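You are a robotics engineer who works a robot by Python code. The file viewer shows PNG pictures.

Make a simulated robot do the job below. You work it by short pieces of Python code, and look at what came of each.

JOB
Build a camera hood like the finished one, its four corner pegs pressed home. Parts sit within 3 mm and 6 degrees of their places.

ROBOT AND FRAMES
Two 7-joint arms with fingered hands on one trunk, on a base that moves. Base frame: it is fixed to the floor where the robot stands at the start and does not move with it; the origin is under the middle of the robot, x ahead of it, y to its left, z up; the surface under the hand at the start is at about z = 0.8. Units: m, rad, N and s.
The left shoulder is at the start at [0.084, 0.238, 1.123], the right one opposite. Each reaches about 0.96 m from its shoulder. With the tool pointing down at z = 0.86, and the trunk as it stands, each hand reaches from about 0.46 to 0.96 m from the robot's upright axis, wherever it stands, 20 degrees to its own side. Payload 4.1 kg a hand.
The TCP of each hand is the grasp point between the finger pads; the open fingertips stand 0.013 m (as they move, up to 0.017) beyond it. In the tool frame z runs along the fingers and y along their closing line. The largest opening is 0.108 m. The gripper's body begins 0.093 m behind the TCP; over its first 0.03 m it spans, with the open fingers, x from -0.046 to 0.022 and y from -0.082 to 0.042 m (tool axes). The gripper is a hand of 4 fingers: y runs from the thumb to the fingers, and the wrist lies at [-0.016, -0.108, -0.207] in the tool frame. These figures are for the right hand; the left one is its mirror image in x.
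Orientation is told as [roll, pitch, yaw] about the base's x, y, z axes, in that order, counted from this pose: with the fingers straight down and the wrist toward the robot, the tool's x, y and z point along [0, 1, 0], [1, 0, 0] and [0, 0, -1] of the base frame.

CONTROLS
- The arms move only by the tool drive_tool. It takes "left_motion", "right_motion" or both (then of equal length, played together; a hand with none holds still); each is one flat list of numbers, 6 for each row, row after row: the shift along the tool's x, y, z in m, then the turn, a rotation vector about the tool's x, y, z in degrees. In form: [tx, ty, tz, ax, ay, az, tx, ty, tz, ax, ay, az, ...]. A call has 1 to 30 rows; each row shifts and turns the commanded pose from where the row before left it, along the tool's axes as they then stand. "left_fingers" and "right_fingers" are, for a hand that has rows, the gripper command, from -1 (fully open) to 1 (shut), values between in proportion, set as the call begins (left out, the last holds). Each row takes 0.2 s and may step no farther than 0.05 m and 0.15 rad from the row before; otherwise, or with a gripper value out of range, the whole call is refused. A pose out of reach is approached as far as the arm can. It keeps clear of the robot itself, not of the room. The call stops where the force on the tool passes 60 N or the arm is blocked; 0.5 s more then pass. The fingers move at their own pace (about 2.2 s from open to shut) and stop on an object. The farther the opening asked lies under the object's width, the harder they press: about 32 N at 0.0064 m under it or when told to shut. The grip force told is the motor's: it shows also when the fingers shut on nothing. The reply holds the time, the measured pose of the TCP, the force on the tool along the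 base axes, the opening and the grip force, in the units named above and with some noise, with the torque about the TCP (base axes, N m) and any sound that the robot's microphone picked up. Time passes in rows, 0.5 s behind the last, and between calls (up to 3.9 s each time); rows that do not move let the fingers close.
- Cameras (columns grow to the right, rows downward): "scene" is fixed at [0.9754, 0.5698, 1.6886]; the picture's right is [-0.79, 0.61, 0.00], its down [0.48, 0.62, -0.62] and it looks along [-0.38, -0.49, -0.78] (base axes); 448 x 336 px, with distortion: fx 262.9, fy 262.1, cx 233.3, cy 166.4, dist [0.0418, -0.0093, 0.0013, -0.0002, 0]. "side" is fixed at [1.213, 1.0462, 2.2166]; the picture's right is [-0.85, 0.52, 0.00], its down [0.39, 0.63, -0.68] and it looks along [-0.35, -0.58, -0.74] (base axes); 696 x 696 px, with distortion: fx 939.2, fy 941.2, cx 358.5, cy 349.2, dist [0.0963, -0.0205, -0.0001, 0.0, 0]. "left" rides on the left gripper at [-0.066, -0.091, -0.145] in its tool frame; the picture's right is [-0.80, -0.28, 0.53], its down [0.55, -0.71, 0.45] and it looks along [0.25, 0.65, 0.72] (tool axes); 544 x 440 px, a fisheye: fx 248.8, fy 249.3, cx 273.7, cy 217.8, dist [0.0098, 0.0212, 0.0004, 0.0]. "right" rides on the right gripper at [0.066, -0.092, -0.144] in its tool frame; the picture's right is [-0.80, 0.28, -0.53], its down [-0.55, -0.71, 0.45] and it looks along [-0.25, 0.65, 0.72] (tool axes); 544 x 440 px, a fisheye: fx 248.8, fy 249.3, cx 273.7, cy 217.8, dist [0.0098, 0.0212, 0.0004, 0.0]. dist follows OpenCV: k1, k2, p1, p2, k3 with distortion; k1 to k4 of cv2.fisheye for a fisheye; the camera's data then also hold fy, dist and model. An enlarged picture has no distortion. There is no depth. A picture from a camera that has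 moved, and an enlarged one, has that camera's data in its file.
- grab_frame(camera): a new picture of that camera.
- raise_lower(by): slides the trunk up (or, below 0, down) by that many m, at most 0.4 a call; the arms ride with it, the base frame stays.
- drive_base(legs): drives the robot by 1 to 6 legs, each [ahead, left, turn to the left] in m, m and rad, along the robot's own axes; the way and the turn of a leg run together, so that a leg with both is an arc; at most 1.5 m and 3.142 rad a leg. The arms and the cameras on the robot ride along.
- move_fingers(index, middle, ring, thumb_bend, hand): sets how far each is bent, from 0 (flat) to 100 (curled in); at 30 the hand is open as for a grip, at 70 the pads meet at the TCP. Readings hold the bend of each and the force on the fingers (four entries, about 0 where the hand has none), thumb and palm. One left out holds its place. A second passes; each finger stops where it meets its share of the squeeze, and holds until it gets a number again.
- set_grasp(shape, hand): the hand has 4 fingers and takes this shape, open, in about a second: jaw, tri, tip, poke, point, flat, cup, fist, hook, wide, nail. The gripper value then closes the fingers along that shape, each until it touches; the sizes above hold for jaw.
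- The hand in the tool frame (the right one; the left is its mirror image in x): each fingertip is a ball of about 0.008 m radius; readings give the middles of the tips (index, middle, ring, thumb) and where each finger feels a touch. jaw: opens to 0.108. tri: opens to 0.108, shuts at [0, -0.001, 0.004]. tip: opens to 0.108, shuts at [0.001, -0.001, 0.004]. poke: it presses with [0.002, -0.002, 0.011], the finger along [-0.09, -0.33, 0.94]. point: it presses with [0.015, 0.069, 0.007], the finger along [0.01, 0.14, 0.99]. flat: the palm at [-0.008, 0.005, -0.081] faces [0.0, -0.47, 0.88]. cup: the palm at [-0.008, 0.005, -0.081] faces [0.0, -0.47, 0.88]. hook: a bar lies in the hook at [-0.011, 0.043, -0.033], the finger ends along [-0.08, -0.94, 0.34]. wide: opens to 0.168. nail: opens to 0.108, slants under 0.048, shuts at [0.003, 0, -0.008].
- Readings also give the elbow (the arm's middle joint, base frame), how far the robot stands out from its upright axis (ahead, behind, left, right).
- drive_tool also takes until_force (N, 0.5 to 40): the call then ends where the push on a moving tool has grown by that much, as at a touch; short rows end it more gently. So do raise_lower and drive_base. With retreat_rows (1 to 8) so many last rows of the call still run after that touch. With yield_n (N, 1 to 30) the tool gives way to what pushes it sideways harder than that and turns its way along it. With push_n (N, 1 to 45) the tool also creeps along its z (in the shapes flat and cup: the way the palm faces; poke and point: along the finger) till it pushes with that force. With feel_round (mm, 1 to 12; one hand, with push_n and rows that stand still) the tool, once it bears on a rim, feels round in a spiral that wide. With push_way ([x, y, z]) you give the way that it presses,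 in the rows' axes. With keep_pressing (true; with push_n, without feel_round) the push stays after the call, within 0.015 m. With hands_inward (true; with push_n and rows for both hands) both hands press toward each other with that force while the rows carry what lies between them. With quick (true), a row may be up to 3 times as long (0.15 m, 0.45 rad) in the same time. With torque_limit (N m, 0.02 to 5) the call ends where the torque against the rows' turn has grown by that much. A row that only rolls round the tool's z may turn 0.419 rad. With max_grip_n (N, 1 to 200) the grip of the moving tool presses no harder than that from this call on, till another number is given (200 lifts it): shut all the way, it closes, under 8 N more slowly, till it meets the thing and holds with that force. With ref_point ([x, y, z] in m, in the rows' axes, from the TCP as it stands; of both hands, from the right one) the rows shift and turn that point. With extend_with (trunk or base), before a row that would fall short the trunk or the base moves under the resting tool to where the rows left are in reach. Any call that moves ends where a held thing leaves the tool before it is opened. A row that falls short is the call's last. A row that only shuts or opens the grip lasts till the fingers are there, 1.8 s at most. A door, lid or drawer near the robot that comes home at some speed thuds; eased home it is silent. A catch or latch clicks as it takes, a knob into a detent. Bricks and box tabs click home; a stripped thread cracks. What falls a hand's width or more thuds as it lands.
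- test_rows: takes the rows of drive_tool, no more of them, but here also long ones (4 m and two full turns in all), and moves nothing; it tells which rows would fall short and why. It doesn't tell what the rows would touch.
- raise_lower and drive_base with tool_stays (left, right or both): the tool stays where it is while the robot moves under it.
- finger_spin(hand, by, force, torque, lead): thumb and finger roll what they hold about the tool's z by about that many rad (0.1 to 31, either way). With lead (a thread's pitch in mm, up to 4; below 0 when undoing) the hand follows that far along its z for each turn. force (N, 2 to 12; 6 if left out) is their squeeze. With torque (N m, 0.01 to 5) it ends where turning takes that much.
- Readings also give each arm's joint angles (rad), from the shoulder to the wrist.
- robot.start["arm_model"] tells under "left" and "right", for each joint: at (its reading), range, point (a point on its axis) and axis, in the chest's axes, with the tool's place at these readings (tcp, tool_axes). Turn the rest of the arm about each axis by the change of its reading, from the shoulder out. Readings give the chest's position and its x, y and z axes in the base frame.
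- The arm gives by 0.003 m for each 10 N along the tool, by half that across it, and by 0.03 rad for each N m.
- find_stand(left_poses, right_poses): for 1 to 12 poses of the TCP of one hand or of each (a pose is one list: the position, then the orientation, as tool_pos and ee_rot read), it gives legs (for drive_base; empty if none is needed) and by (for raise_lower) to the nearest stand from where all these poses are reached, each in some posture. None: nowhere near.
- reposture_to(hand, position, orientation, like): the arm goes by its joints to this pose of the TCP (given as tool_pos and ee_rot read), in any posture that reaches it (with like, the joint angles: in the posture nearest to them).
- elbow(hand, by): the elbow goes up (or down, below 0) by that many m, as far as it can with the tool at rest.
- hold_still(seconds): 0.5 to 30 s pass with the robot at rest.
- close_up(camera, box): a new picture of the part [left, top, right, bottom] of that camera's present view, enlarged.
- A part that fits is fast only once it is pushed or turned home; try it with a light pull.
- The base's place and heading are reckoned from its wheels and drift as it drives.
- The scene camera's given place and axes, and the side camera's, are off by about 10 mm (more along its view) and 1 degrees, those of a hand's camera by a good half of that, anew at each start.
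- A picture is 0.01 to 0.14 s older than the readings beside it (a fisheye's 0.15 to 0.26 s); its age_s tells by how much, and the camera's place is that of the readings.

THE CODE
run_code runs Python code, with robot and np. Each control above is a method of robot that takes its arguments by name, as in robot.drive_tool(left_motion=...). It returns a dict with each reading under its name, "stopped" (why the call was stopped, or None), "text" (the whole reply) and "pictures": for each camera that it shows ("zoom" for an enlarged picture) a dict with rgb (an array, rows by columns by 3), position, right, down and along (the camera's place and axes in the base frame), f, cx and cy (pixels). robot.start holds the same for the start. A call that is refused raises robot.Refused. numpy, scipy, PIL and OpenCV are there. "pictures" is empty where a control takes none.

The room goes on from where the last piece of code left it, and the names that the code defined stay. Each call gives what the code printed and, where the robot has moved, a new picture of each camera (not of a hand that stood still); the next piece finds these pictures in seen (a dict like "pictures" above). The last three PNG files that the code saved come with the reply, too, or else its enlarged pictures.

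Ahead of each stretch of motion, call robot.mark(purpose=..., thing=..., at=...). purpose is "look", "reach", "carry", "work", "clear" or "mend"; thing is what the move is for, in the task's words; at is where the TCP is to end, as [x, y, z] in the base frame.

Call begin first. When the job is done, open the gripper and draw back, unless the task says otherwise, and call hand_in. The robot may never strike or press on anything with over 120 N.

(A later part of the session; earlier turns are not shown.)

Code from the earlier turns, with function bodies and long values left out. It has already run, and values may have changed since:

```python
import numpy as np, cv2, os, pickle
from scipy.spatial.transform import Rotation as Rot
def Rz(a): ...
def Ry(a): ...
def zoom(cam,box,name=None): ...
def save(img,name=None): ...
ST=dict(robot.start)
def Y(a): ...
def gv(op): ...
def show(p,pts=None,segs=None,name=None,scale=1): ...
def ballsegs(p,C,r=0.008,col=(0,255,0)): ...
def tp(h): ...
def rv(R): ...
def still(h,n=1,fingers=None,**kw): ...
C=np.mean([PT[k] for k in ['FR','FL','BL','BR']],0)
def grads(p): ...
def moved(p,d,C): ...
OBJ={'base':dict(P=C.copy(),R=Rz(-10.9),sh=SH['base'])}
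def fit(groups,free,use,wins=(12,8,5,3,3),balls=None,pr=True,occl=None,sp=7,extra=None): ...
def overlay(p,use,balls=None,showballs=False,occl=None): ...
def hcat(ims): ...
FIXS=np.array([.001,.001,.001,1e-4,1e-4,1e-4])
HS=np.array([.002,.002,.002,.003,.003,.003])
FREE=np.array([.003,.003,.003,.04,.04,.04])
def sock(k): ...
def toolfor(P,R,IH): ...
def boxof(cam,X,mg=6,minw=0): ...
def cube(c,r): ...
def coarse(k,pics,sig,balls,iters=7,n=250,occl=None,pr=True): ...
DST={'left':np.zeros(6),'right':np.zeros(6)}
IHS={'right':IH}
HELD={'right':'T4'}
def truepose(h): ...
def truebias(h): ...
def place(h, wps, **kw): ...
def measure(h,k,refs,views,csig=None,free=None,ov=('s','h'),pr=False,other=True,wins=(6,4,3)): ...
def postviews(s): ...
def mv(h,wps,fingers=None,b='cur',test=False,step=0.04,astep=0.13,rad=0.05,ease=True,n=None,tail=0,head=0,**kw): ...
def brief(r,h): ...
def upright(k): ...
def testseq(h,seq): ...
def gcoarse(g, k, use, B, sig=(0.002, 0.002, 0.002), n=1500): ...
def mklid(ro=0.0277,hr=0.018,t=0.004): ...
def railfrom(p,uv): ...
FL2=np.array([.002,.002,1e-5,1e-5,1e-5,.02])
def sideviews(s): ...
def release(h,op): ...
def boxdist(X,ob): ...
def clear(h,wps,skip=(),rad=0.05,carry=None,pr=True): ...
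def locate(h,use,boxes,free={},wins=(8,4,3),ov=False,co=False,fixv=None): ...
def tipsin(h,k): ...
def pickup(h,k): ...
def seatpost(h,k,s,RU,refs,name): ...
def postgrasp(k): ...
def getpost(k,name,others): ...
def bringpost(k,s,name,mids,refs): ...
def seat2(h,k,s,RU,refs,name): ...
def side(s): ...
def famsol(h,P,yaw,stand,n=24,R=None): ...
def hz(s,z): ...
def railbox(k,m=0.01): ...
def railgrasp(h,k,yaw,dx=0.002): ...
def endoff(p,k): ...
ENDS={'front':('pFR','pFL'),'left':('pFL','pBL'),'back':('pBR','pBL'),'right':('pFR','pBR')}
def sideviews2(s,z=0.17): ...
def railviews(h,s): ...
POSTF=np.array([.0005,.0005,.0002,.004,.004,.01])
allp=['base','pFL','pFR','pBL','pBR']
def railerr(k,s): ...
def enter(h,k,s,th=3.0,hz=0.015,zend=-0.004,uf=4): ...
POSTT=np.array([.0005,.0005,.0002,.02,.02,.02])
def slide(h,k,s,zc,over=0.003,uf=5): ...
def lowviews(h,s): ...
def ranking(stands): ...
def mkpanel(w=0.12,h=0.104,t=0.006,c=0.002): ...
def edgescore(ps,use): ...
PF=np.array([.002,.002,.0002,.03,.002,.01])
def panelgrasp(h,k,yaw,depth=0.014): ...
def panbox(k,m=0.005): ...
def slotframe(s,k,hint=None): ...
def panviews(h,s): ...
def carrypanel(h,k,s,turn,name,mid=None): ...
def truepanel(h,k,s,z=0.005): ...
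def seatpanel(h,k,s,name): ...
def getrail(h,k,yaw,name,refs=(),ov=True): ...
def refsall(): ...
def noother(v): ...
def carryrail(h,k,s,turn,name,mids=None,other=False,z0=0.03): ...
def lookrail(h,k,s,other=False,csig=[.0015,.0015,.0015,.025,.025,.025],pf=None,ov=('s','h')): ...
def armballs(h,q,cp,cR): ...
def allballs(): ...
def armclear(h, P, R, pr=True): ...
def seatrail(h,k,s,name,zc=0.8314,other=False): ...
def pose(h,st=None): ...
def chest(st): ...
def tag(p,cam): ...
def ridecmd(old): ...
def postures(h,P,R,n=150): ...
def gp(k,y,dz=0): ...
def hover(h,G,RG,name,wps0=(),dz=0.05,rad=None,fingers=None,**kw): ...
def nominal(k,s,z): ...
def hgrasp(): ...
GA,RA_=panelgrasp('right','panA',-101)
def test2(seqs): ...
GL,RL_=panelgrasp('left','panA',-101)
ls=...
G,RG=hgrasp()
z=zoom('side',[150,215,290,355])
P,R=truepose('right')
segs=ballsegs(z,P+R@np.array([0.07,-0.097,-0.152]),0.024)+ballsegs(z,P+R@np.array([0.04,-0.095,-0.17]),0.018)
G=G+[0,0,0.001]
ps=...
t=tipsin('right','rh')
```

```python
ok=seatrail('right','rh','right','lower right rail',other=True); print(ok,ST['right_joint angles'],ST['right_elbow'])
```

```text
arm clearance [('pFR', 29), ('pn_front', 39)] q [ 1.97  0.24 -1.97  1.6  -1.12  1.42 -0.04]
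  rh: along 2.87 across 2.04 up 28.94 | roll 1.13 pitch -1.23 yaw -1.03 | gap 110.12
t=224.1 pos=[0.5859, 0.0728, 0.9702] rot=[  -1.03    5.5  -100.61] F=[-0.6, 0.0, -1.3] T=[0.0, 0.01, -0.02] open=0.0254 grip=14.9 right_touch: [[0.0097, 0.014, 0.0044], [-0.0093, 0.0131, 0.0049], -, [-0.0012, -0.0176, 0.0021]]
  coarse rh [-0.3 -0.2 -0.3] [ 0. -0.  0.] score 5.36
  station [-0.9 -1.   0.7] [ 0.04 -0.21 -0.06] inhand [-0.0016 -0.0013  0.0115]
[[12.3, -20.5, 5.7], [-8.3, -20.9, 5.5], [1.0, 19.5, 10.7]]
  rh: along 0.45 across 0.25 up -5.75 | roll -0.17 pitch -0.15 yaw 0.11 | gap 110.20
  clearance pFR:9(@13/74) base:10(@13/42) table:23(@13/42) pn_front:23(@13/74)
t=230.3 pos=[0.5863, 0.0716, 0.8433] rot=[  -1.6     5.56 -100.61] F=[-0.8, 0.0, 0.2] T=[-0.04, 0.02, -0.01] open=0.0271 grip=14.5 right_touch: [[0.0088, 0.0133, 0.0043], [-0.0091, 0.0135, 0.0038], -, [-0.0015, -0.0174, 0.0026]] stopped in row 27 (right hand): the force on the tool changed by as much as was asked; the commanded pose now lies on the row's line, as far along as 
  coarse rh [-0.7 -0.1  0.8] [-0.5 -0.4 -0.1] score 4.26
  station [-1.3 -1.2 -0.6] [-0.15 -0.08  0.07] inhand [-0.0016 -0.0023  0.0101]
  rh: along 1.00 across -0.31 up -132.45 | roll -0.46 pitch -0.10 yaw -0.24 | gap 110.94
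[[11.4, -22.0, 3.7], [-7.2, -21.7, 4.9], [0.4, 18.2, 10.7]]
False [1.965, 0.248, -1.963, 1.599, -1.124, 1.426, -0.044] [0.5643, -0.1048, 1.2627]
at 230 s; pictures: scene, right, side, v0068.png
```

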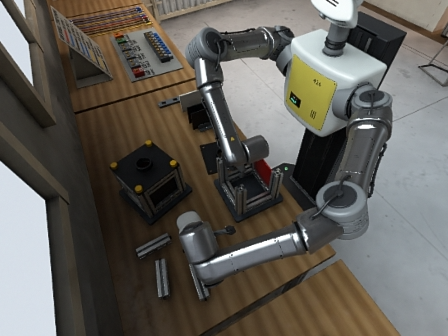

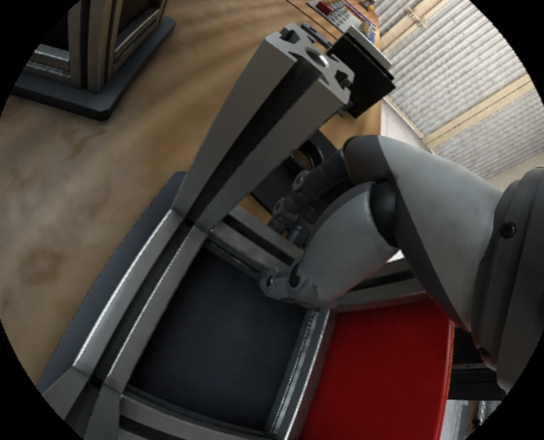

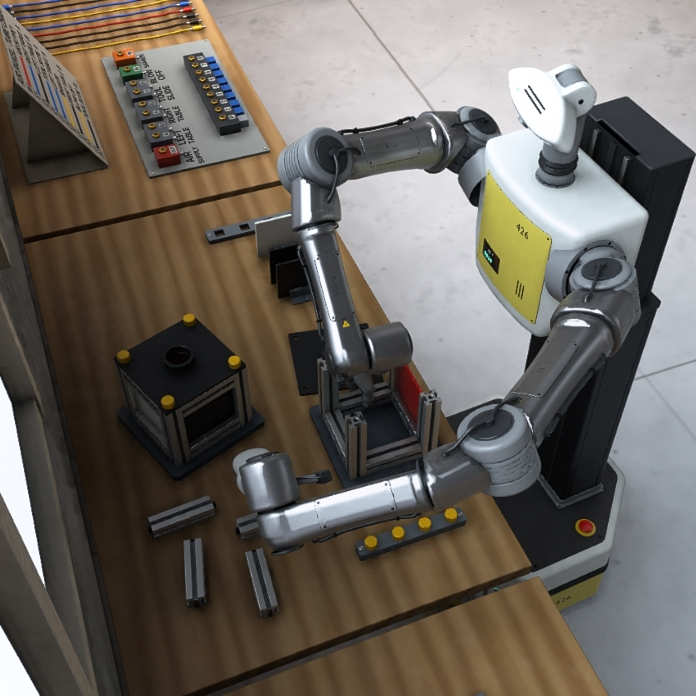

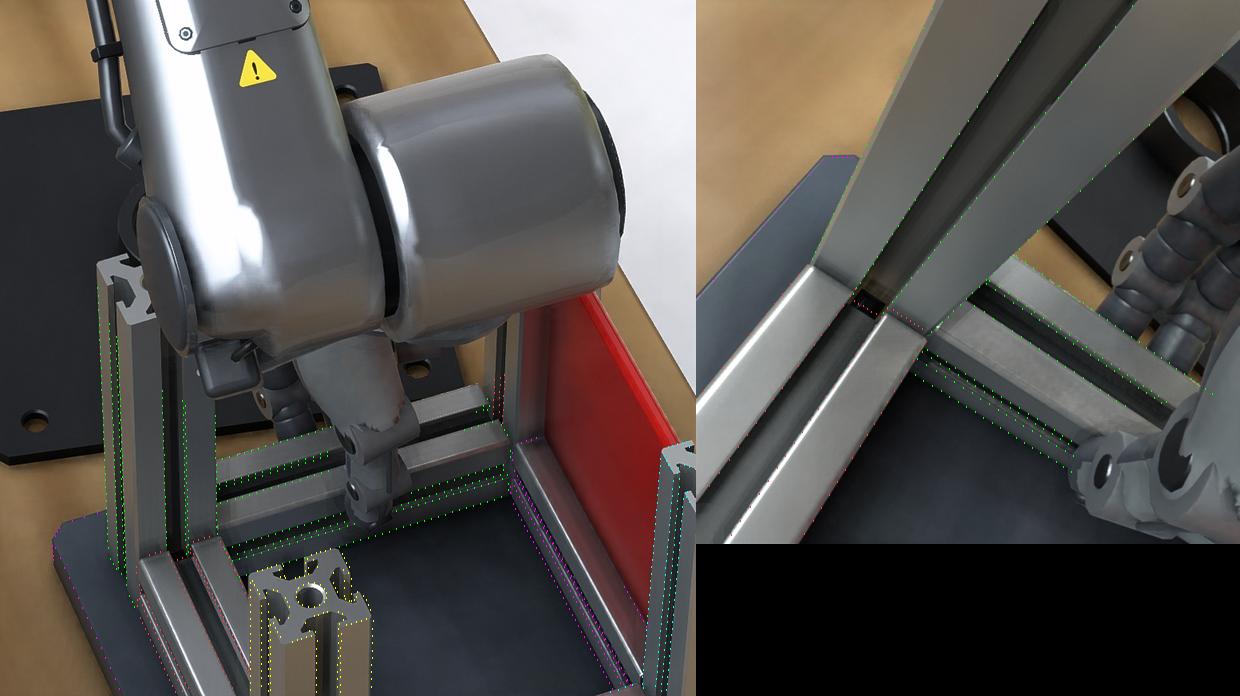

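```python
P,R=truepose('right')
robot.mark(purpose='clear',thing='lower right rail',at=list(map(float,P+[0,0,0.16])))
ok=release('right',0.046); assert ok
HELD.pop('right'); OBJ['lo_right']=OBJ.pop('rh'); nominal('lo_right','right',0.8314)
G,RG=panelgrasp('right','panB',-101)
wps=[(P+[0,0,0.16],R),(G+[0.005,0.08,0.085],RG),(G+[0,0,0.04],RG)]; rad=[0.025,0.05]
c=clear('right',wps,rad=rad); assert c>0.001 and mv('right',wps,test=True,rad=rad)
mv('right',[(P+[0,0,0.12],R)],step=0.03,ease=False)
robot.mark(purpose='reach',thing='black panel',at=list(map(float,G)))
mv('right',wps,rad=rad,fingers=gv(0.024))
def checkframe(keys,free,ov=True,hands=('left',)):
    B=allballs(); a=np.vstack([cube(OBJ['base']['P'],[.1,.1,0]),cube(OBJ['base']['P']+[0,0,.16],[.085,.085,0])])
    g={'s':([zoom('side',boxof('side',a))],C,None),'c':([zoom('scene',boxof('scene',a))],C,FIXS,np.array([-.001,-.0003,0,0,0,0]))}
    for h in hands: g['cam'+h]=([zoom(h,boxof(h,a))],tp(h)[0],HS,DST[h])
    ps,res=fit(g,free,keys,wins=(6,4,3),balls=B,pr=False)
    Rb=OBJ['base']['R']
    for k in free:
        R=Rb.T@OBJ[k]['R']; a_=rv(R@Rz(-90*np.round(np.degrees(np.arctan2(R[1,0],R[0,0]))/90)))
        print('  ',k,np.round(Rb.T@(OBJ[k]['P']-OBJ['base']['P'])*1000,1),np.round(a_,1))
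    if ov: save(hcat([overlay(ps[q][0],keys,B) for q in ps if q!='c']))
    return ps
RF_=np.array([.001,.001,.002,.01,.01,.01])
ps=checkframe(refsall(),{**{q:POSTF for q in allp[1:]},**{q:RF_ for q in refsall()[5:]}})
```

```text
t=231.8 pos=[0.5843, 0.0715, 0.8438] rot=[  -1.6     5.73 -100.67] F=[-0.4, 0.4, 0.1] T=[-0.01, -0.05, -0.01] open=0.0467 grip=0.1 right_mean force: [-0.17, -0.08, 0.03]
  released True [0.1, 0.1, 0.0, 0.1, 0.1, 0.0]
  clearance lo_right:5(@0/0) pFR:11(@0/73) base:22(@0/24) panA:23(@55/0)
16 rows: every row is in reach
t=233.2 pos=[0.5884, 0.0714, 0.9625] rot=[  -1.6     5.73 -100.67] F=[-0.5, 0.0, -1.7] T=[-0.01, -0.01, -0.01] open=0.0467 grip=0.1
t=236.3 pos=[0.5075, -0.3166, 0.9371] rot=[  -0.06    0.4  -100.78] F=[0.5, -0.6, 0.2] T=[0.01, 0.03, 0.04] open=0.024 grip=0.1
   pFL [-69.8  70.7   0.4] [-0.  -0.1 -0.2]
   pFR [-70.2 -70.3   0.1] [ 0.  -0.2  0. ]
   pBL [70.4 70.8  0.3] [-0.1 -0.1  0. ]
   pBR [ 70.3 -69.6   0.3] [ 0.1 -0.1  1.3]
   lo_front [-69.4  -0.3  16. ] [ 0.1 -0.1 -0.2]
   lo_left [ 1.3 70.7 15.3] [-0.5  0.5 -0.3]
   lo_back [70.   1.  15.4] [-0.   0.2 -0.3]
   lo_right [  0.3 -70.2  16.2] [-0.1 -0.1  0.4]
at 236 s; pictures: scene, right, side, v0069.png
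```

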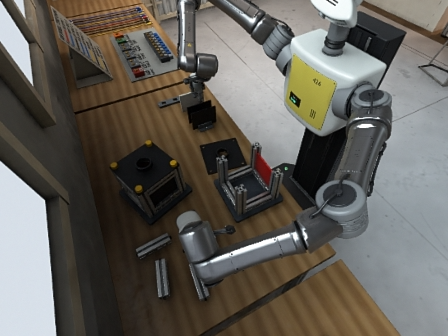

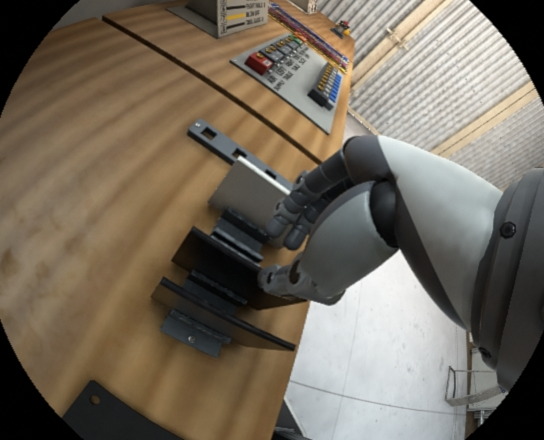

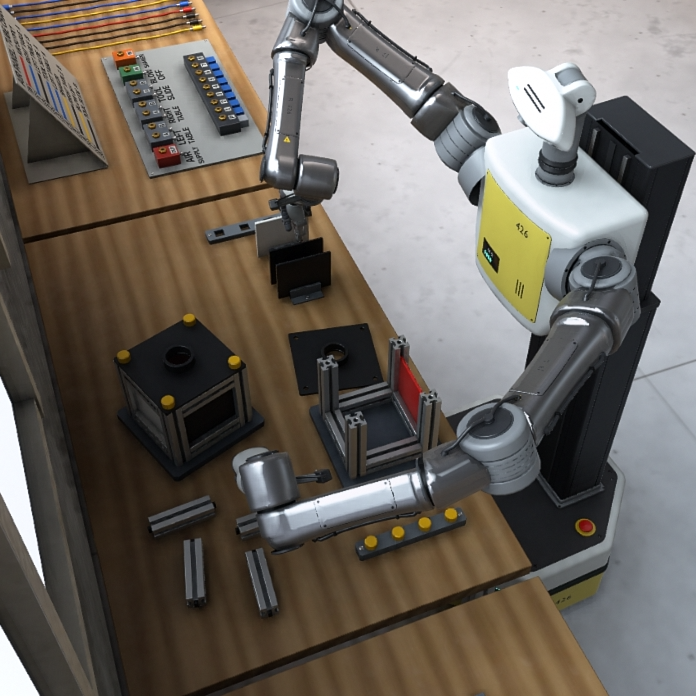

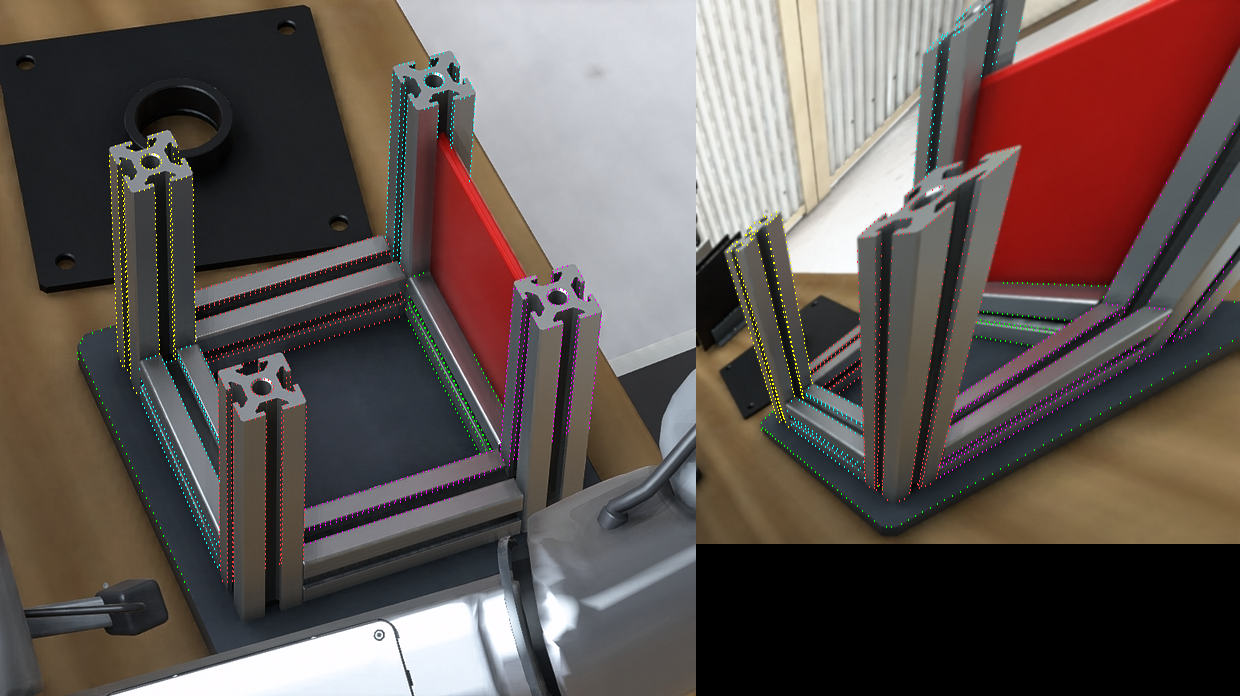

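```python
import inspect
print(list(OBJ.keys()))
print(tp('right'),tp('left'))
```

```text
['base', 'panA', 'panB', 'panD', 'lid', 'model', 'pegbar', 'pFL', 'pBL', 'pBR', 'pFR', 'rb', 'rc', 'rd', 're', 'lo_front', 'pn_front', 'lo_left', 'lo_back', 'lo_right']
(array([ 0.5093, -0.3159,  0.9371]), array([[ 0.9825, -0.1862,  0.0021],
       [-0.1862, -0.9825,  0.0085],
       [ 0.0005, -0.0087, -1.    ]])) (array([0.8638, 0.2068, 0.8812]), array([[ 0.9855, -0.1697, -0.0048],
       [-0.1697, -0.9855, -0.0017],
       [-0.0044,  0.0025, -1.    ]]))
at 236 s; pictures: none, as the robot has not moved
```

```python
print(FREE,FL2,PF,POSTF,POSTT,RF_,HS,FIXS,sep='\n')
for k,o in OBJ.items(): print(k,np.round(o['P'],4),np.round(Rot.from_matrix(o['R']).as_euler('xyz',degrees=True),1),o.get('piv'))
```

```text
[0.003 0.003 0.003 0.04  0.04  0.04 ]
[0.002 0.002 0.    0.    0.    0.02 ]
[0.002  0.002  0.0002 0.03   0.002  0.01  ]
[0.0005 0.0005 0.0002 0.004  0.004  0.01  ]
[0.0005 0.0005 0.0002 0.02   0.02   0.02  ]
[0.001 0.001 0.002 0.01  0.01  0.01 ]
[0.002 0.002 0.002 0.003 0.003 0.003]
[0.001  0.001  0.001  0.0001 0.0001 0.0001]
base [0.5982 0.1436 0.8164] [ -0.   -0.  -10.9] None
panA [ 0.5189 -0.2658  0.8052] [  0.    0.  -10.8] [0.   0.   0.05]
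panB [ 0.5095 -0.3149  0.8052] [  0.    0.  -10.8] [0.   0.   0.05]
panD [ 0.4909 -0.4131  0.8052] [  0.    0.  -10.8] [0.   0.   0.05]
lid [ 0.5624 -0.068   0.8062] [  0.    0.  -21.5] None
model [ 0.879  -0.0766  0.8164] [0.  0.  9.1] None
pegbar [0.6664 0.3579 0.802 ] [  0.    0.  -10.8] None
pFL [0.5431 0.2263 0.8167] [  0.    0.1 168.9] [0.   0.   0.02]
pBL [0.6808 0.1998 0.8167] [-0.1  0.1 79.1] [0.   0.   0.02]
pBR [0.6541 0.0619 0.8167] [-0.1 -0.1 80.3] [0.   0.   0.02]
pFR [0.5159 0.0879 0.8164] [-0.2 -0.  79.1] [0.   0.   0.02]
rb [0.8634 0.2072 0.817 ] [ 0.   0.  -9.8] None
rc [0.9881 0.1212 0.817 ] [ -0.   -0.  172.8] None
rd [1.0158 0.2301 0.817 ] [-0.   0.  67.5] None
re [0.9306 0.3063 0.817 ] [  -0.     0.  -104.8] None
lo_front [0.5301 0.1565 0.8323] [   0.1    0.1 -101.1] None
pn_front [0.5313 0.1571 0.8396] [ 0.2  0.8 80.1] [0.    0.    0.088]
lo_left [0.6129 0.2127 0.8317] [ -0.5   0.5 -11.3] None
lo_back [0.6672 0.1313 0.8318] [ 0.2  0.  78.7] None
lo_right [0.5852 0.0746 0.8326] [ -0.1  -0.1 -10.6] None
at 236 s; pictures: none, as the robot has not moved
```

```python
h='right';k='panB'
pans=['panA','panB','panD']
ps,res=locate(h,pans+['lid'],[panbox(k),panbox('panD'),cube(OBJ['lid']['P'],[.1,.1,0.01])],free={q:PF for q in pans},fixv=np.vstack([panbox(q) for q in pans]),ov=True)
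print(np.round(DST[h][:3]*1000,1),np.round(np.degrees(DST[h][3:]),2))
for q in pans: print(q,np.round(OBJ[q]['P'],4),np.round(Rot.from_matrix(OBJ[q]['R']).as_euler('xyz',degrees=True),1))
G,RG=panelgrasp(h,k,-101); print(G,np.round((G-truepose(h)[0])*1000,1))
```

```text
h d [-3.7   0.53  0.71] [ 0.07 -0.04 -0.08] sd [0.25 0.26 0.4 ] [0.1  0.12 0.04]
  c d [-0.14 -0.06  0.15] [-0.  0. -0.] sd [0.25 0.26 0.26] [0. 0. 0.]
  panA d [0.67 1.65 0.1 ] [ 0.7  -0.08  0.07] sd [0.18 0.18 0.18] [0.14 0.11 0.13]
  panB d [-0.65 -0.38 -0.05] [-2.05  0.04 -0.06] sd [0.15 0.21 0.19] [0.12 0.1  0.17]
  panD d [-0.24  2.07  0.01] [-0.65 -0.04  0.09] sd [0.19 0.36 0.19] [0.35 0.1  0.24]
   h0/panA:65/100~0.2 h0/panB:84/90~0.3 h0/panD:33/51~0.2 h1/panB:16/21~0.2 h1/panD:46/88~0.2 h2/panA:29/34~1.8 h2/panB:12/12~0.3 h2/lid:97/98~0.3 s0/panA:149/167~0.8 s0/panB:100/105~0.3 s0/panD:78/91~0.4 c0/panA:54/57~0.7 c0/panB:34/36~0.9 c0/panD:29/30~0.8 c0/lid:29/29~0.2
[-3.7  0.5  0.7] [ 0.07 -0.04 -0.08]
panA [ 0.5196 -0.2635  0.8053] [  0.7   0.1 -10.7]
panB [ 0.5088 -0.317   0.8052] [ -2.   -0.3 -10.8]
panD [ 0.4907 -0.4116  0.8052] [ -0.6  -0.2 -10.7]
[ 0.5097 -0.3151  0.8976] [  4.1   0.3 -40.2]
at 236 s; pictures: v0070.png
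```

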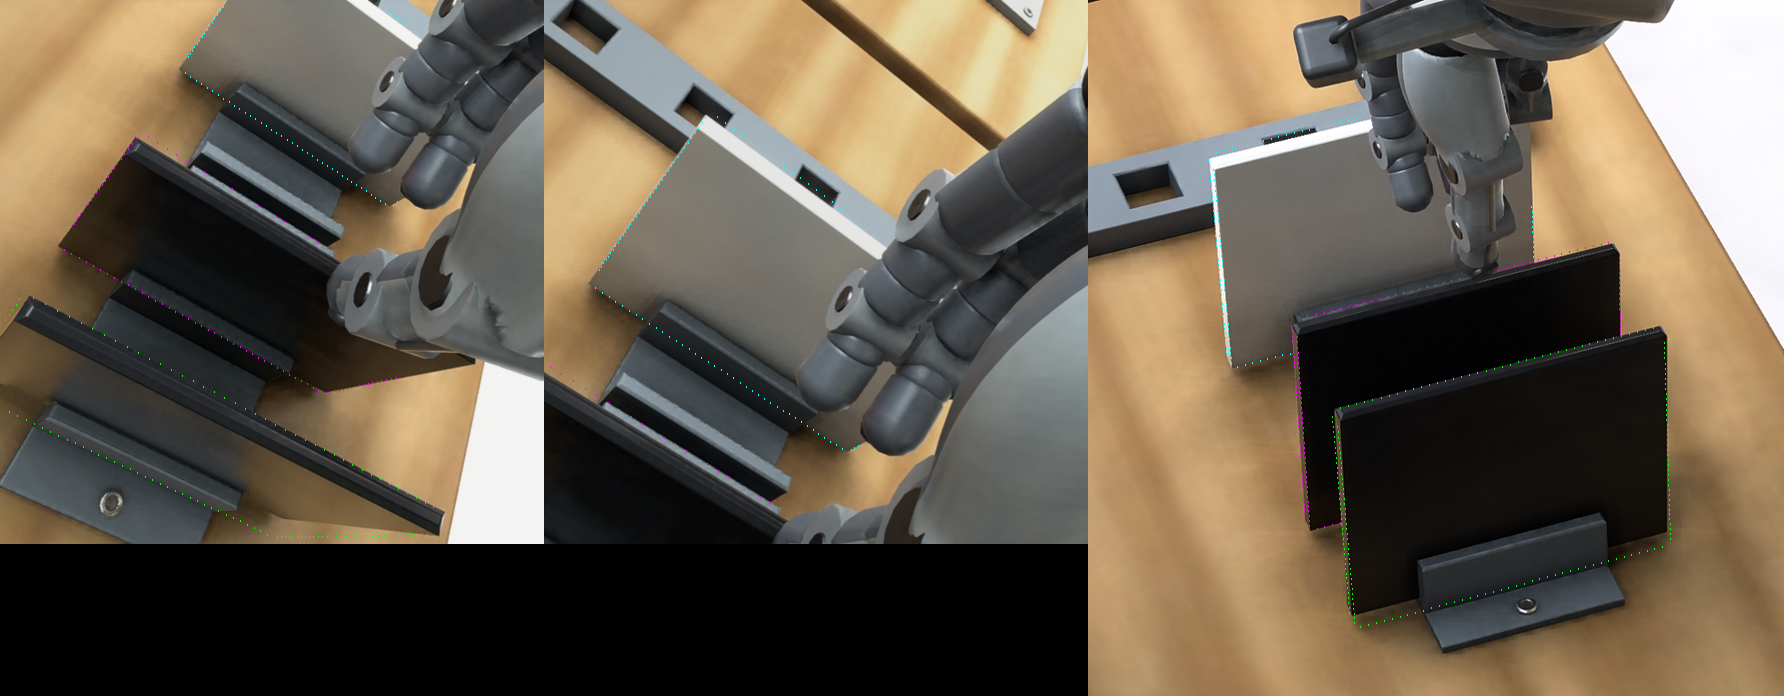

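```python
B=allballs()
def panfit(h,keys,extra=['lid'],boxes=None,ov=True):
    B=allballs(); fv=np.vstack([panbox(q) for q in keys])
    g={'h':([zoom(h,boxof(h,panbox(q))) for q in keys]+[zoom(h,boxof(h,cube(OBJ[q]['P'],[.1,.1,0.01]))) for q in extra],tp(h)[0],HS,DST[h]),
       's':([zoom('side',boxof('side',fv,minw=116))],C,None),'c':([zoom('scene',boxof('scene',fv,minw=75))],C,FIXS*0.3,np.array([-.001,-.0003,0,0,0,0]))}
    pics=[moved(p,DST[h],g['h'][1]) for p in g['h'][0]]+g['s'][0]+g['c'][0]
    for p in pics: grads(p)
    for q in keys: coarse(q,pics,np.array([.0012,.003,.0002,.06,.004,.005]),B,n=400)
    ps,res=fit(g,{q:PF for q in keys},keys+extra,wins=(5,3,3),balls=B,pr=True); DST[h]=res['h']
    if ov: save(hcat([overlay(p,keys+extra,B) for p in ps['h'][:2]+ps['s']]))
    for q in keys: print(q,np.round(OBJ[q]['P'],4),np.round(Rot.from_matrix(OBJ[q]['R']).as_euler('xyz',degrees=True),1))
    return ps
ps=panfit(h,pans)
```

```text
coarse panA [-2.  -3.6  0. ] [-4.6  0.4 -0.1] score 4.34
  coarse panB [0.1 0.8 0.1] [-1.4  0.1  0.3] score 5.71
  coarse panD [ 1.3  4.8 -0.1] [ 3.2 -0.3 -0. ] score 4.57
  h d [-3.34  0.17  0.55] [ 0.24 -0.06 -0.01] sd [0.22 0.21 0.27] [0.08 0.12 0.05]
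  c d [-0.14 -0.01  0.08] [-0.  0. -0.] sd [0.25 0.26 0.25] [0. 0. 0.]
  panA d [ 0.12 -0.29  0.05] [0.06 0.11 0.26] sd [0.14 0.15 0.17] [0.11 0.1  0.1 ]
  panB d [ 0.46 -0.02  0.03] [0.49 0.07 0.08] sd [0.13 0.16 0.18] [0.11 0.1  0.13]
  panD d [0.36 0.42 0.  ] [ 0.27 -0.04 -0.04] sd [0.18 0.29 0.2 ] [0.17 0.1  0.27]
   h0/panA:91/105~0.3 h0/panB:80/81~0.2 h0/panD:17/23~0.1 h1/panA:86/103~0.3 h1/panB:89/90~0.3 h1/panD:48/58~0.1 h2/panB:21/21~0.1 h2/panD:82/95~0.2 h3/panA:28/31~0.3 h3/panB:12/12~0.4 h3/lid:98/99~0.6 s0/panA:133/161~0.4 s0/panB:104/106~0.2 s0/panD:75/92~0.7 c0/panA:50/56~0.5 c0/panB:36/37~0.7 c0/panD:30/32~0.5 c0/lid:29/29~0.3
panA [ 0.5173 -0.2714  0.8055] [ -3.9  -0.3 -10.6]
panB [ 0.5093 -0.317   0.8053] [ -3.   -0.4 -10.4]
panD [ 0.4926 -0.4035  0.8052] [  2.8   0.2 -10.7]
at 236 s; pictures: v0071.png
```

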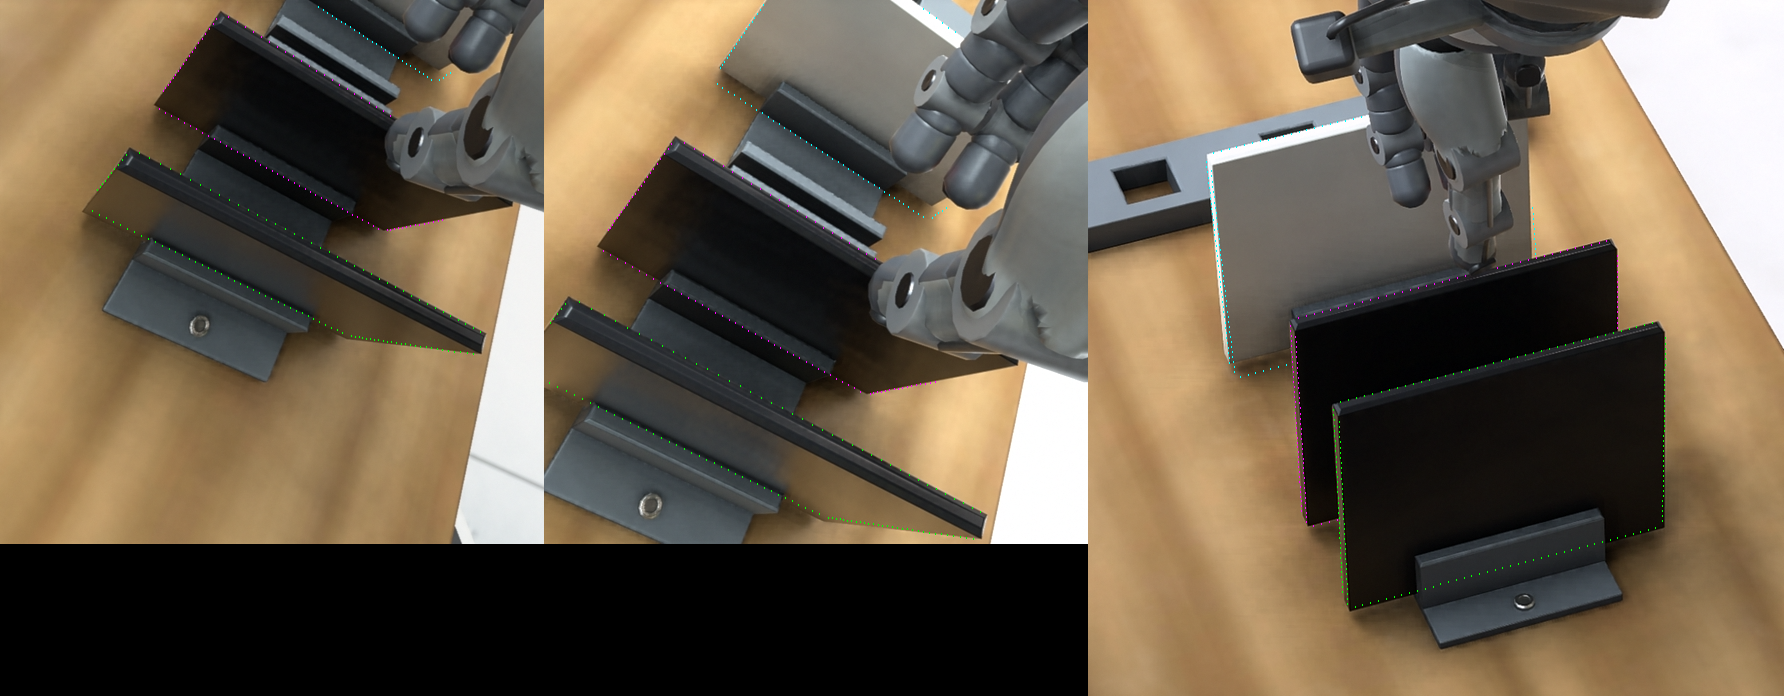

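```python
OBJ['panD']['P']=np.array([0.4907,-0.4116,0.8052]); OBJ['panD']['R']=Rz(-10.7)
G,RG=panelgrasp(h,k,-101); print(G,np.round((G-truepose(h)[0])*1000,1))
robot.mark(purpose='reach',thing='black panel',at=list(map(float,G)))
mv(h,[(G+[0,0,.026],RG),(G,RG)],step=.016,rad=.006)
still(h,4,fingers=1,max_grip_n=14)
B=allballs()
ps,res=locate(h,['panA','panB','lid'],[panbox(k),panbox('panA'),cube(OBJ['lid']['P'],[.1,.1,0.01])],free={k:PF*np.array([1,1,1,1.5,2,2])},fixv=np.vstack([panbox(q) for q in pans]),ov=True)
print(tipsin(h,k),ST[h+'_finger forces'],ST[h+'_opening'])
```

```text
[ 0.5103 -0.3136  0.8977] [  4.4   2.2 -39.9]
t=238.5 pos=[0.5112, -0.3123, 0.8962] rot=[  -0.06   -0.4  -100.55] F=[0.0, -1.0, 0.5] T=[-0.01, 0.01, -0.01] open=0.024 grip=0.1
t=240.8 pos=[0.5116, -0.3128, 0.8958] rot=[  -0.06   -0.46 -100.44] F=[0.6, -1.1, 0.1] T=[-0.03, 0.04, 0.04] open=0.004 grip=13.3 right_mean force: [-0.03, -0.83, 0.09] right_touch: [[0.0087, 0.0028, 0.0033], [-0.0106, 0.003, 0.004], -, [0.0014, -0.003, 0.0018]]
  h d [-2.22 -1.22  1.2 ] [ 0.28 -0.17 -0.02] sd [0.17 0.16 0.46] [0.11 0.13 0.08]
  c d [-0.07 -0.03  0.08] [-0.  0. -0.] sd [0.27 0.26 0.26] [0. 0. 0.]
  panB d [-0.18 -0.62  0.04] [-1.09  0.29  0.13] sd [0.17 0.25 0.19] [0.15 0.17 0.23]
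   h0/panA:57/95~0.6 h0/panB:78/84~0.3 h1/panA:86/109~1.1 h1/panB:71/75~0.3 h2/panA:33/34~0.8 h2/panB:15/15~0.3 h2/lid:51/51~0.1 s0/panA:133/161~0.4 s0/panB:88/89~0.6 c0/panA:52/56~0.6 c0/panB:30/30~0.7 c0/lid:28/28~0.2
[[11.4 -8.5 87.8]
 [-8.3 -9.2 87.3]
 [ 3.1  8.6 91.1]] [6.1, 6.2, 0.0, 0.1, 11.0, 0.0] 0.004
at 241 s; pictures: scene, right, side, v0072.png
```

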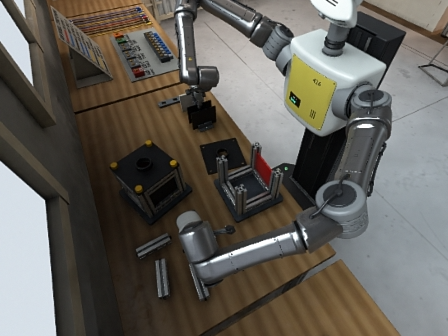

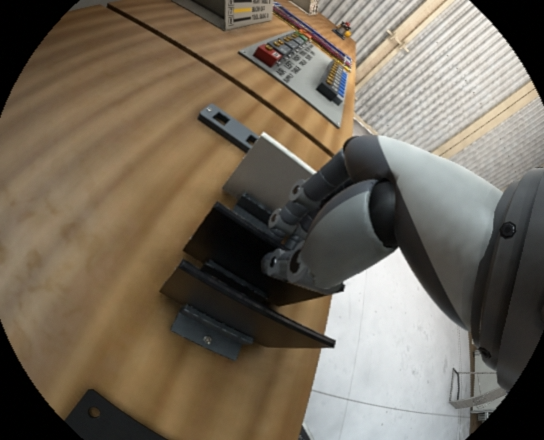

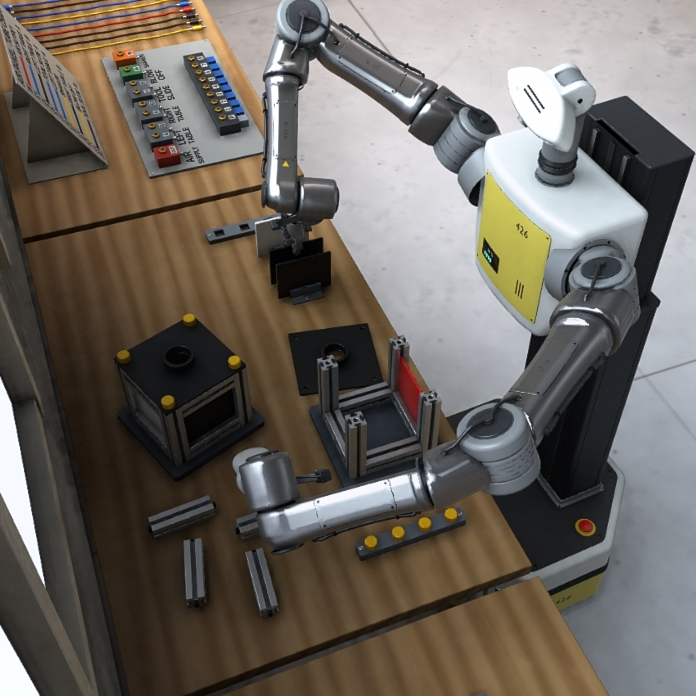

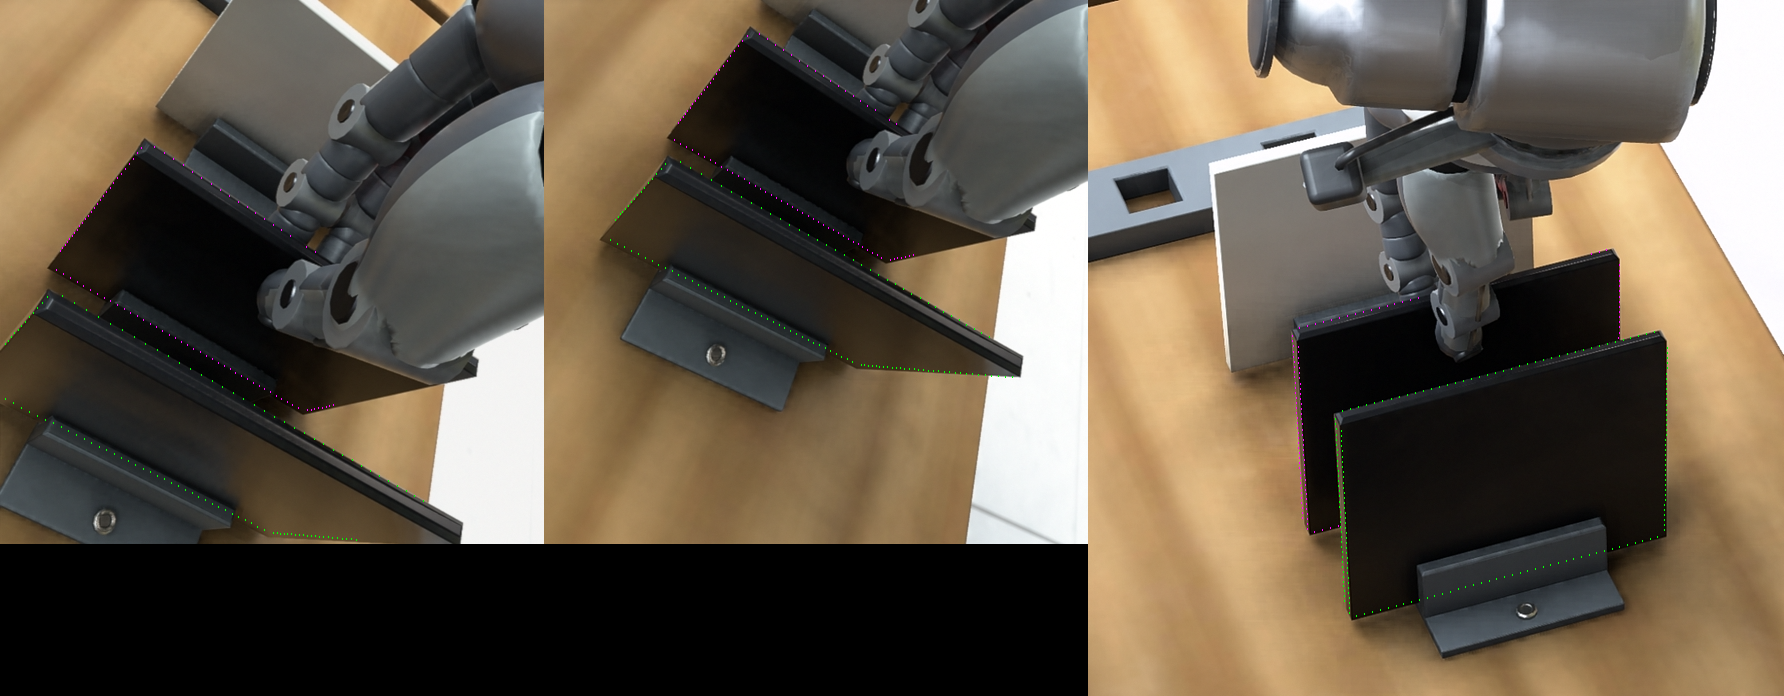

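```python
OBJ[k]['piv']=np.array([0,0,0.088]); pickup(h,k)
carrypanel(h,k,'back',90,'black panel')
```

```text
clearance pBR:12(@63/87) pBL:12(@63/91) table:13(@0/187) panA:20(@0/7)
19 rows: every row is in reach
t=241.7 pos=[0.5119, -0.3094, 0.9203] rot=[   0.     -0.4  -100.55] F=[0.3, 0.6, -0.6] T=[-0.02, 0.0, 0.02] open=0.003 grip=14.0 right_touch: [[0.0092, 0.0024, 0.0033], [-0.0087, 0.002, 0.0037], -, [0.001, -0.002, 0.003]]
t=246.6 pos=[0.6704, 0.1302, 1.0694] rot=[ -0.69   3.95 -11.4 ] F=[-0.4, -0.4, -0.6] T=[-0.03, -0.01, 0.0] open=0.0023 grip=14.6 right_touch: [[0.0102, 0.0024, 0.0042], [-0.0097, 0.0022, 0.004], -, [0.0013, -0.0035, 0.0032]]
  coarse panB [-1.   1.1  0.1] [ 0.4  5.2 -1.3] score 4.95
  station [ 0.8 -0.6  0.8] [-0.1   0.11 -0.05] inhand [-0.0011 -0.0037  0.0914]
  panB: along -1.81 across 4.28 up 13.87 | roll 5.02 pitch 1.06 yaw -1.29 | gap 110.89
[[ 11.6  -9.8  88. ]
 [ -9.1 -10.7  87.7]
 [  0.8   6.5  88. ]]
at 247 s; pictures: scene, right, side, v0073.png
```

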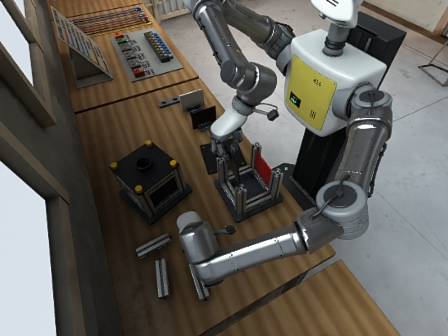

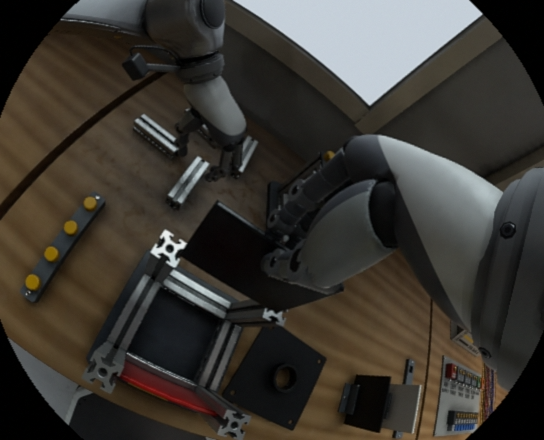

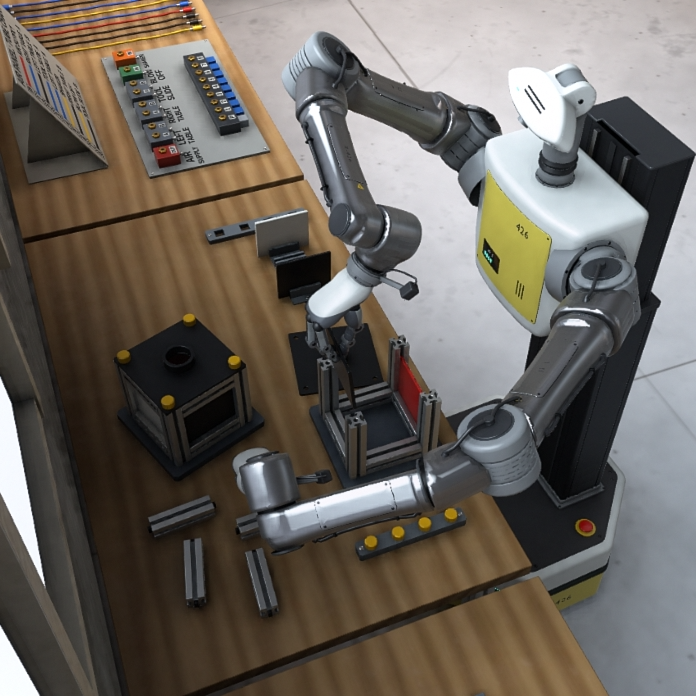

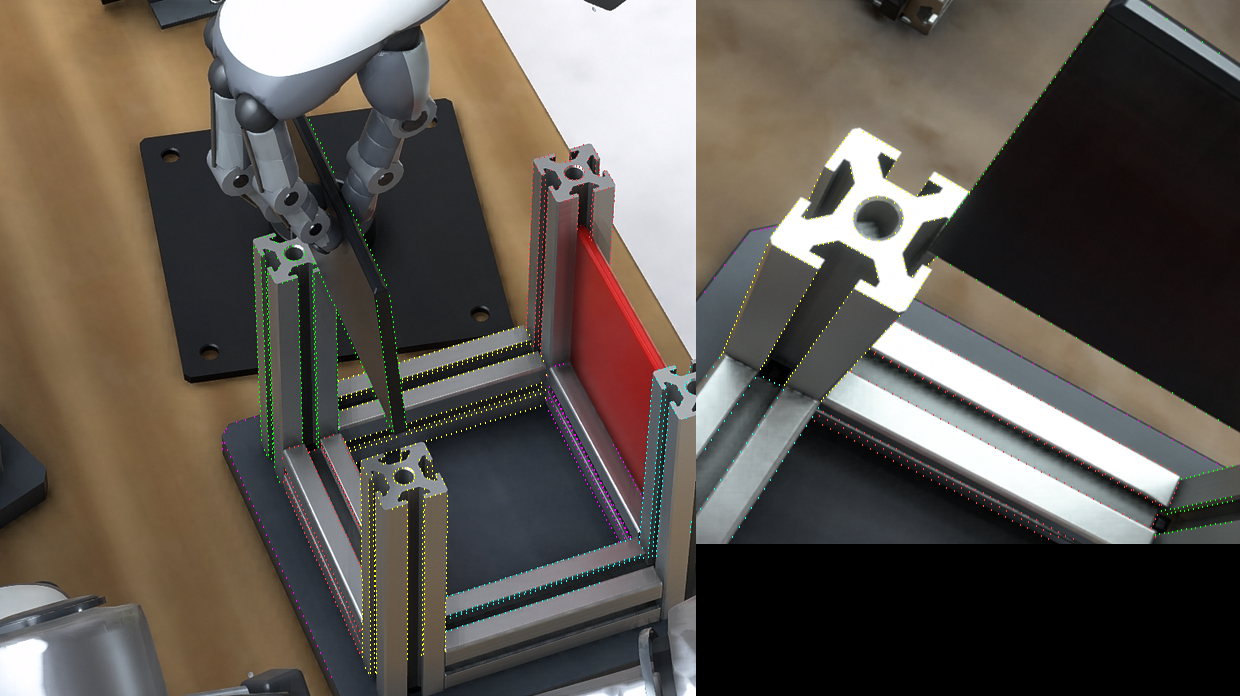

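```python
robot.mark(purpose='carry',thing='black panel',at=list(map(float,toolfor(slotframe('back',k)[0]+[0,0,.005],slotframe('back',k)[1],IHS[h])[0])))
truepanel(h,k,'back')
ps,res=measure(h,k,refsall(),panviews(h,'back'),free={q:POSTF for q in ENDS['back']},ov=('s','h','o'),pr=True); railerr(k,'back'); print(tipsin(h,k))
```

```text
t=248.1 pos=[0.6682, 0.1318, 1.0618] rot=[  0.4   -0.86 -10.37] F=[0.5, -0.9, -1.2] T=[-0.01, -0.02, 0.02] open=0.0037 grip=14.3 right_touch: [[0.0089, 0.002, 0.0041], [-0.0094, 0.0021, 0.0041], -, [0.0009, -0.0043, 0.0017]]
  coarse panB [0.3 0.1 0.2] [ 0.4  1.  -0.3] score 5.11
  station [-0.5 -1.5  0.2] [-0.11  0.   -0.05] inhand [ 0.     -0.0053  0.0911]
  panB: along 0.96 across 1.54 up 5.38 | roll 1.48 pitch -0.83 yaw -0.66 | gap 110.85
  c d [-0.9   0.1   0.31] [ 0. -0.  0.] sd [0.34 0.36 0.71] [0.01 0.01 0.01]
  h d [-0.46 -1.52  0.17] [-0.11 -0.   -0.05] sd [0.15 0.16 0.16] [0.04 0.04 0.04]
  o d [-0.16 -1.8  -0.72] [-0.07  0.01 -0.13] sd [0.2  0.27 0.33] [0.07 0.06 0.05]
  panB d [-0.05 -0.03  0.09] [ 0.02 -0.03 -0.  ] sd [0.16 0.19 0.22] [0.12 0.11 0.11]
  pBR d [0.   0.03 0.03] [ 0.01 -0.   -0.01] sd [0.12 0.18 0.17] [0.12 0.09 0.34]
  pBL d [-0.01  0.    0.01] [ 0.    0.   -0.01] sd [0.16 0.13 0.14] [0.07 0.08 0.22]
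   s0/base:38/38~0.1 s0/pFL:121/121~0.2 s0/pFR:178/182~0.2 s0/pBL:257/259~0.3 s0/pBR:225/227~0.2 s0/lo_front:104/106~0.8 s0/lo_left:111/111~0.4 s0/lo_back:140/141~0.5 s0/lo_right:192/197~0.3 s0/panB:84/89~0.5 c0/base:49/49~0.5 c0/pFL:110/113~0.4 c0/pFR:70/72~0.3 c0/pBL:110/115~0.3 c0/pBR:92/94~0.4 c0/lo_front:42/51~1.0 c0/lo_left:104/105~0.4 c0/lo_back:73/73~0.9 c0/lo_right:66/68~0.4 c0/panB:35/39~0.4 h0/base:32/32~0.1 h0/pBL:190/194~0.3 h0/pBR:44/45~0.2 h0/lo_left:30/34~0.9 h0/lo_back:164/235~0.6 h0/panB:67/67~0.1 h1/base:45/45~0.3 h1/pBL:84/86~0.4 h1/pBR:115/119~0.3 h1/lo_left:53/53~0.7 h1/lo_back:121/141~0.8 h1/lo_right:127/138~0.4 h1/panB:71/73~0.3 h2/base:132/134~0.6 h2/pFL:86/93~0.3 h2/pFR:109/111~0.5 h2/pBL:77/81~0.4 h2/pBR:100/106~0.5 h2/lo_front:63/63~1.3 h2/lo_left:118/118~0.3 h2/lo_back:101/129~0.7 h2/lo_right:188/205~0.4 h2/panB:64/65~0.4 o0/base:61/62~0.7 o0/pFL:107/119~0.5 o0/pFR:71/80~0.6 o0/pBL:321/347~0.5 o0/pBR:183/190~0.5 o0/lo_front:47/49~0.5 o0/lo_left:214/218~0.4 o0/lo_back:77/82~0.7 o0/lo_right:51/54~0.6 o0/panB:66/72~0.4
  station [-0.5 -1.5  0.2] [-0.11 -0.   -0.05] inhand [ 0.     -0.0053  0.0911]
  panB: along 0.97 across 1.53 up 5.36 | roll 1.47 pitch -0.84 yaw -0.66 | gap 110.85
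[[10.6 -9.  87.2]
 [-8.5 -8.8 88.2]
 [ 1.5  7.4 88.7]]
at 248 s; pictures: scene, right, side, v0074.png
```

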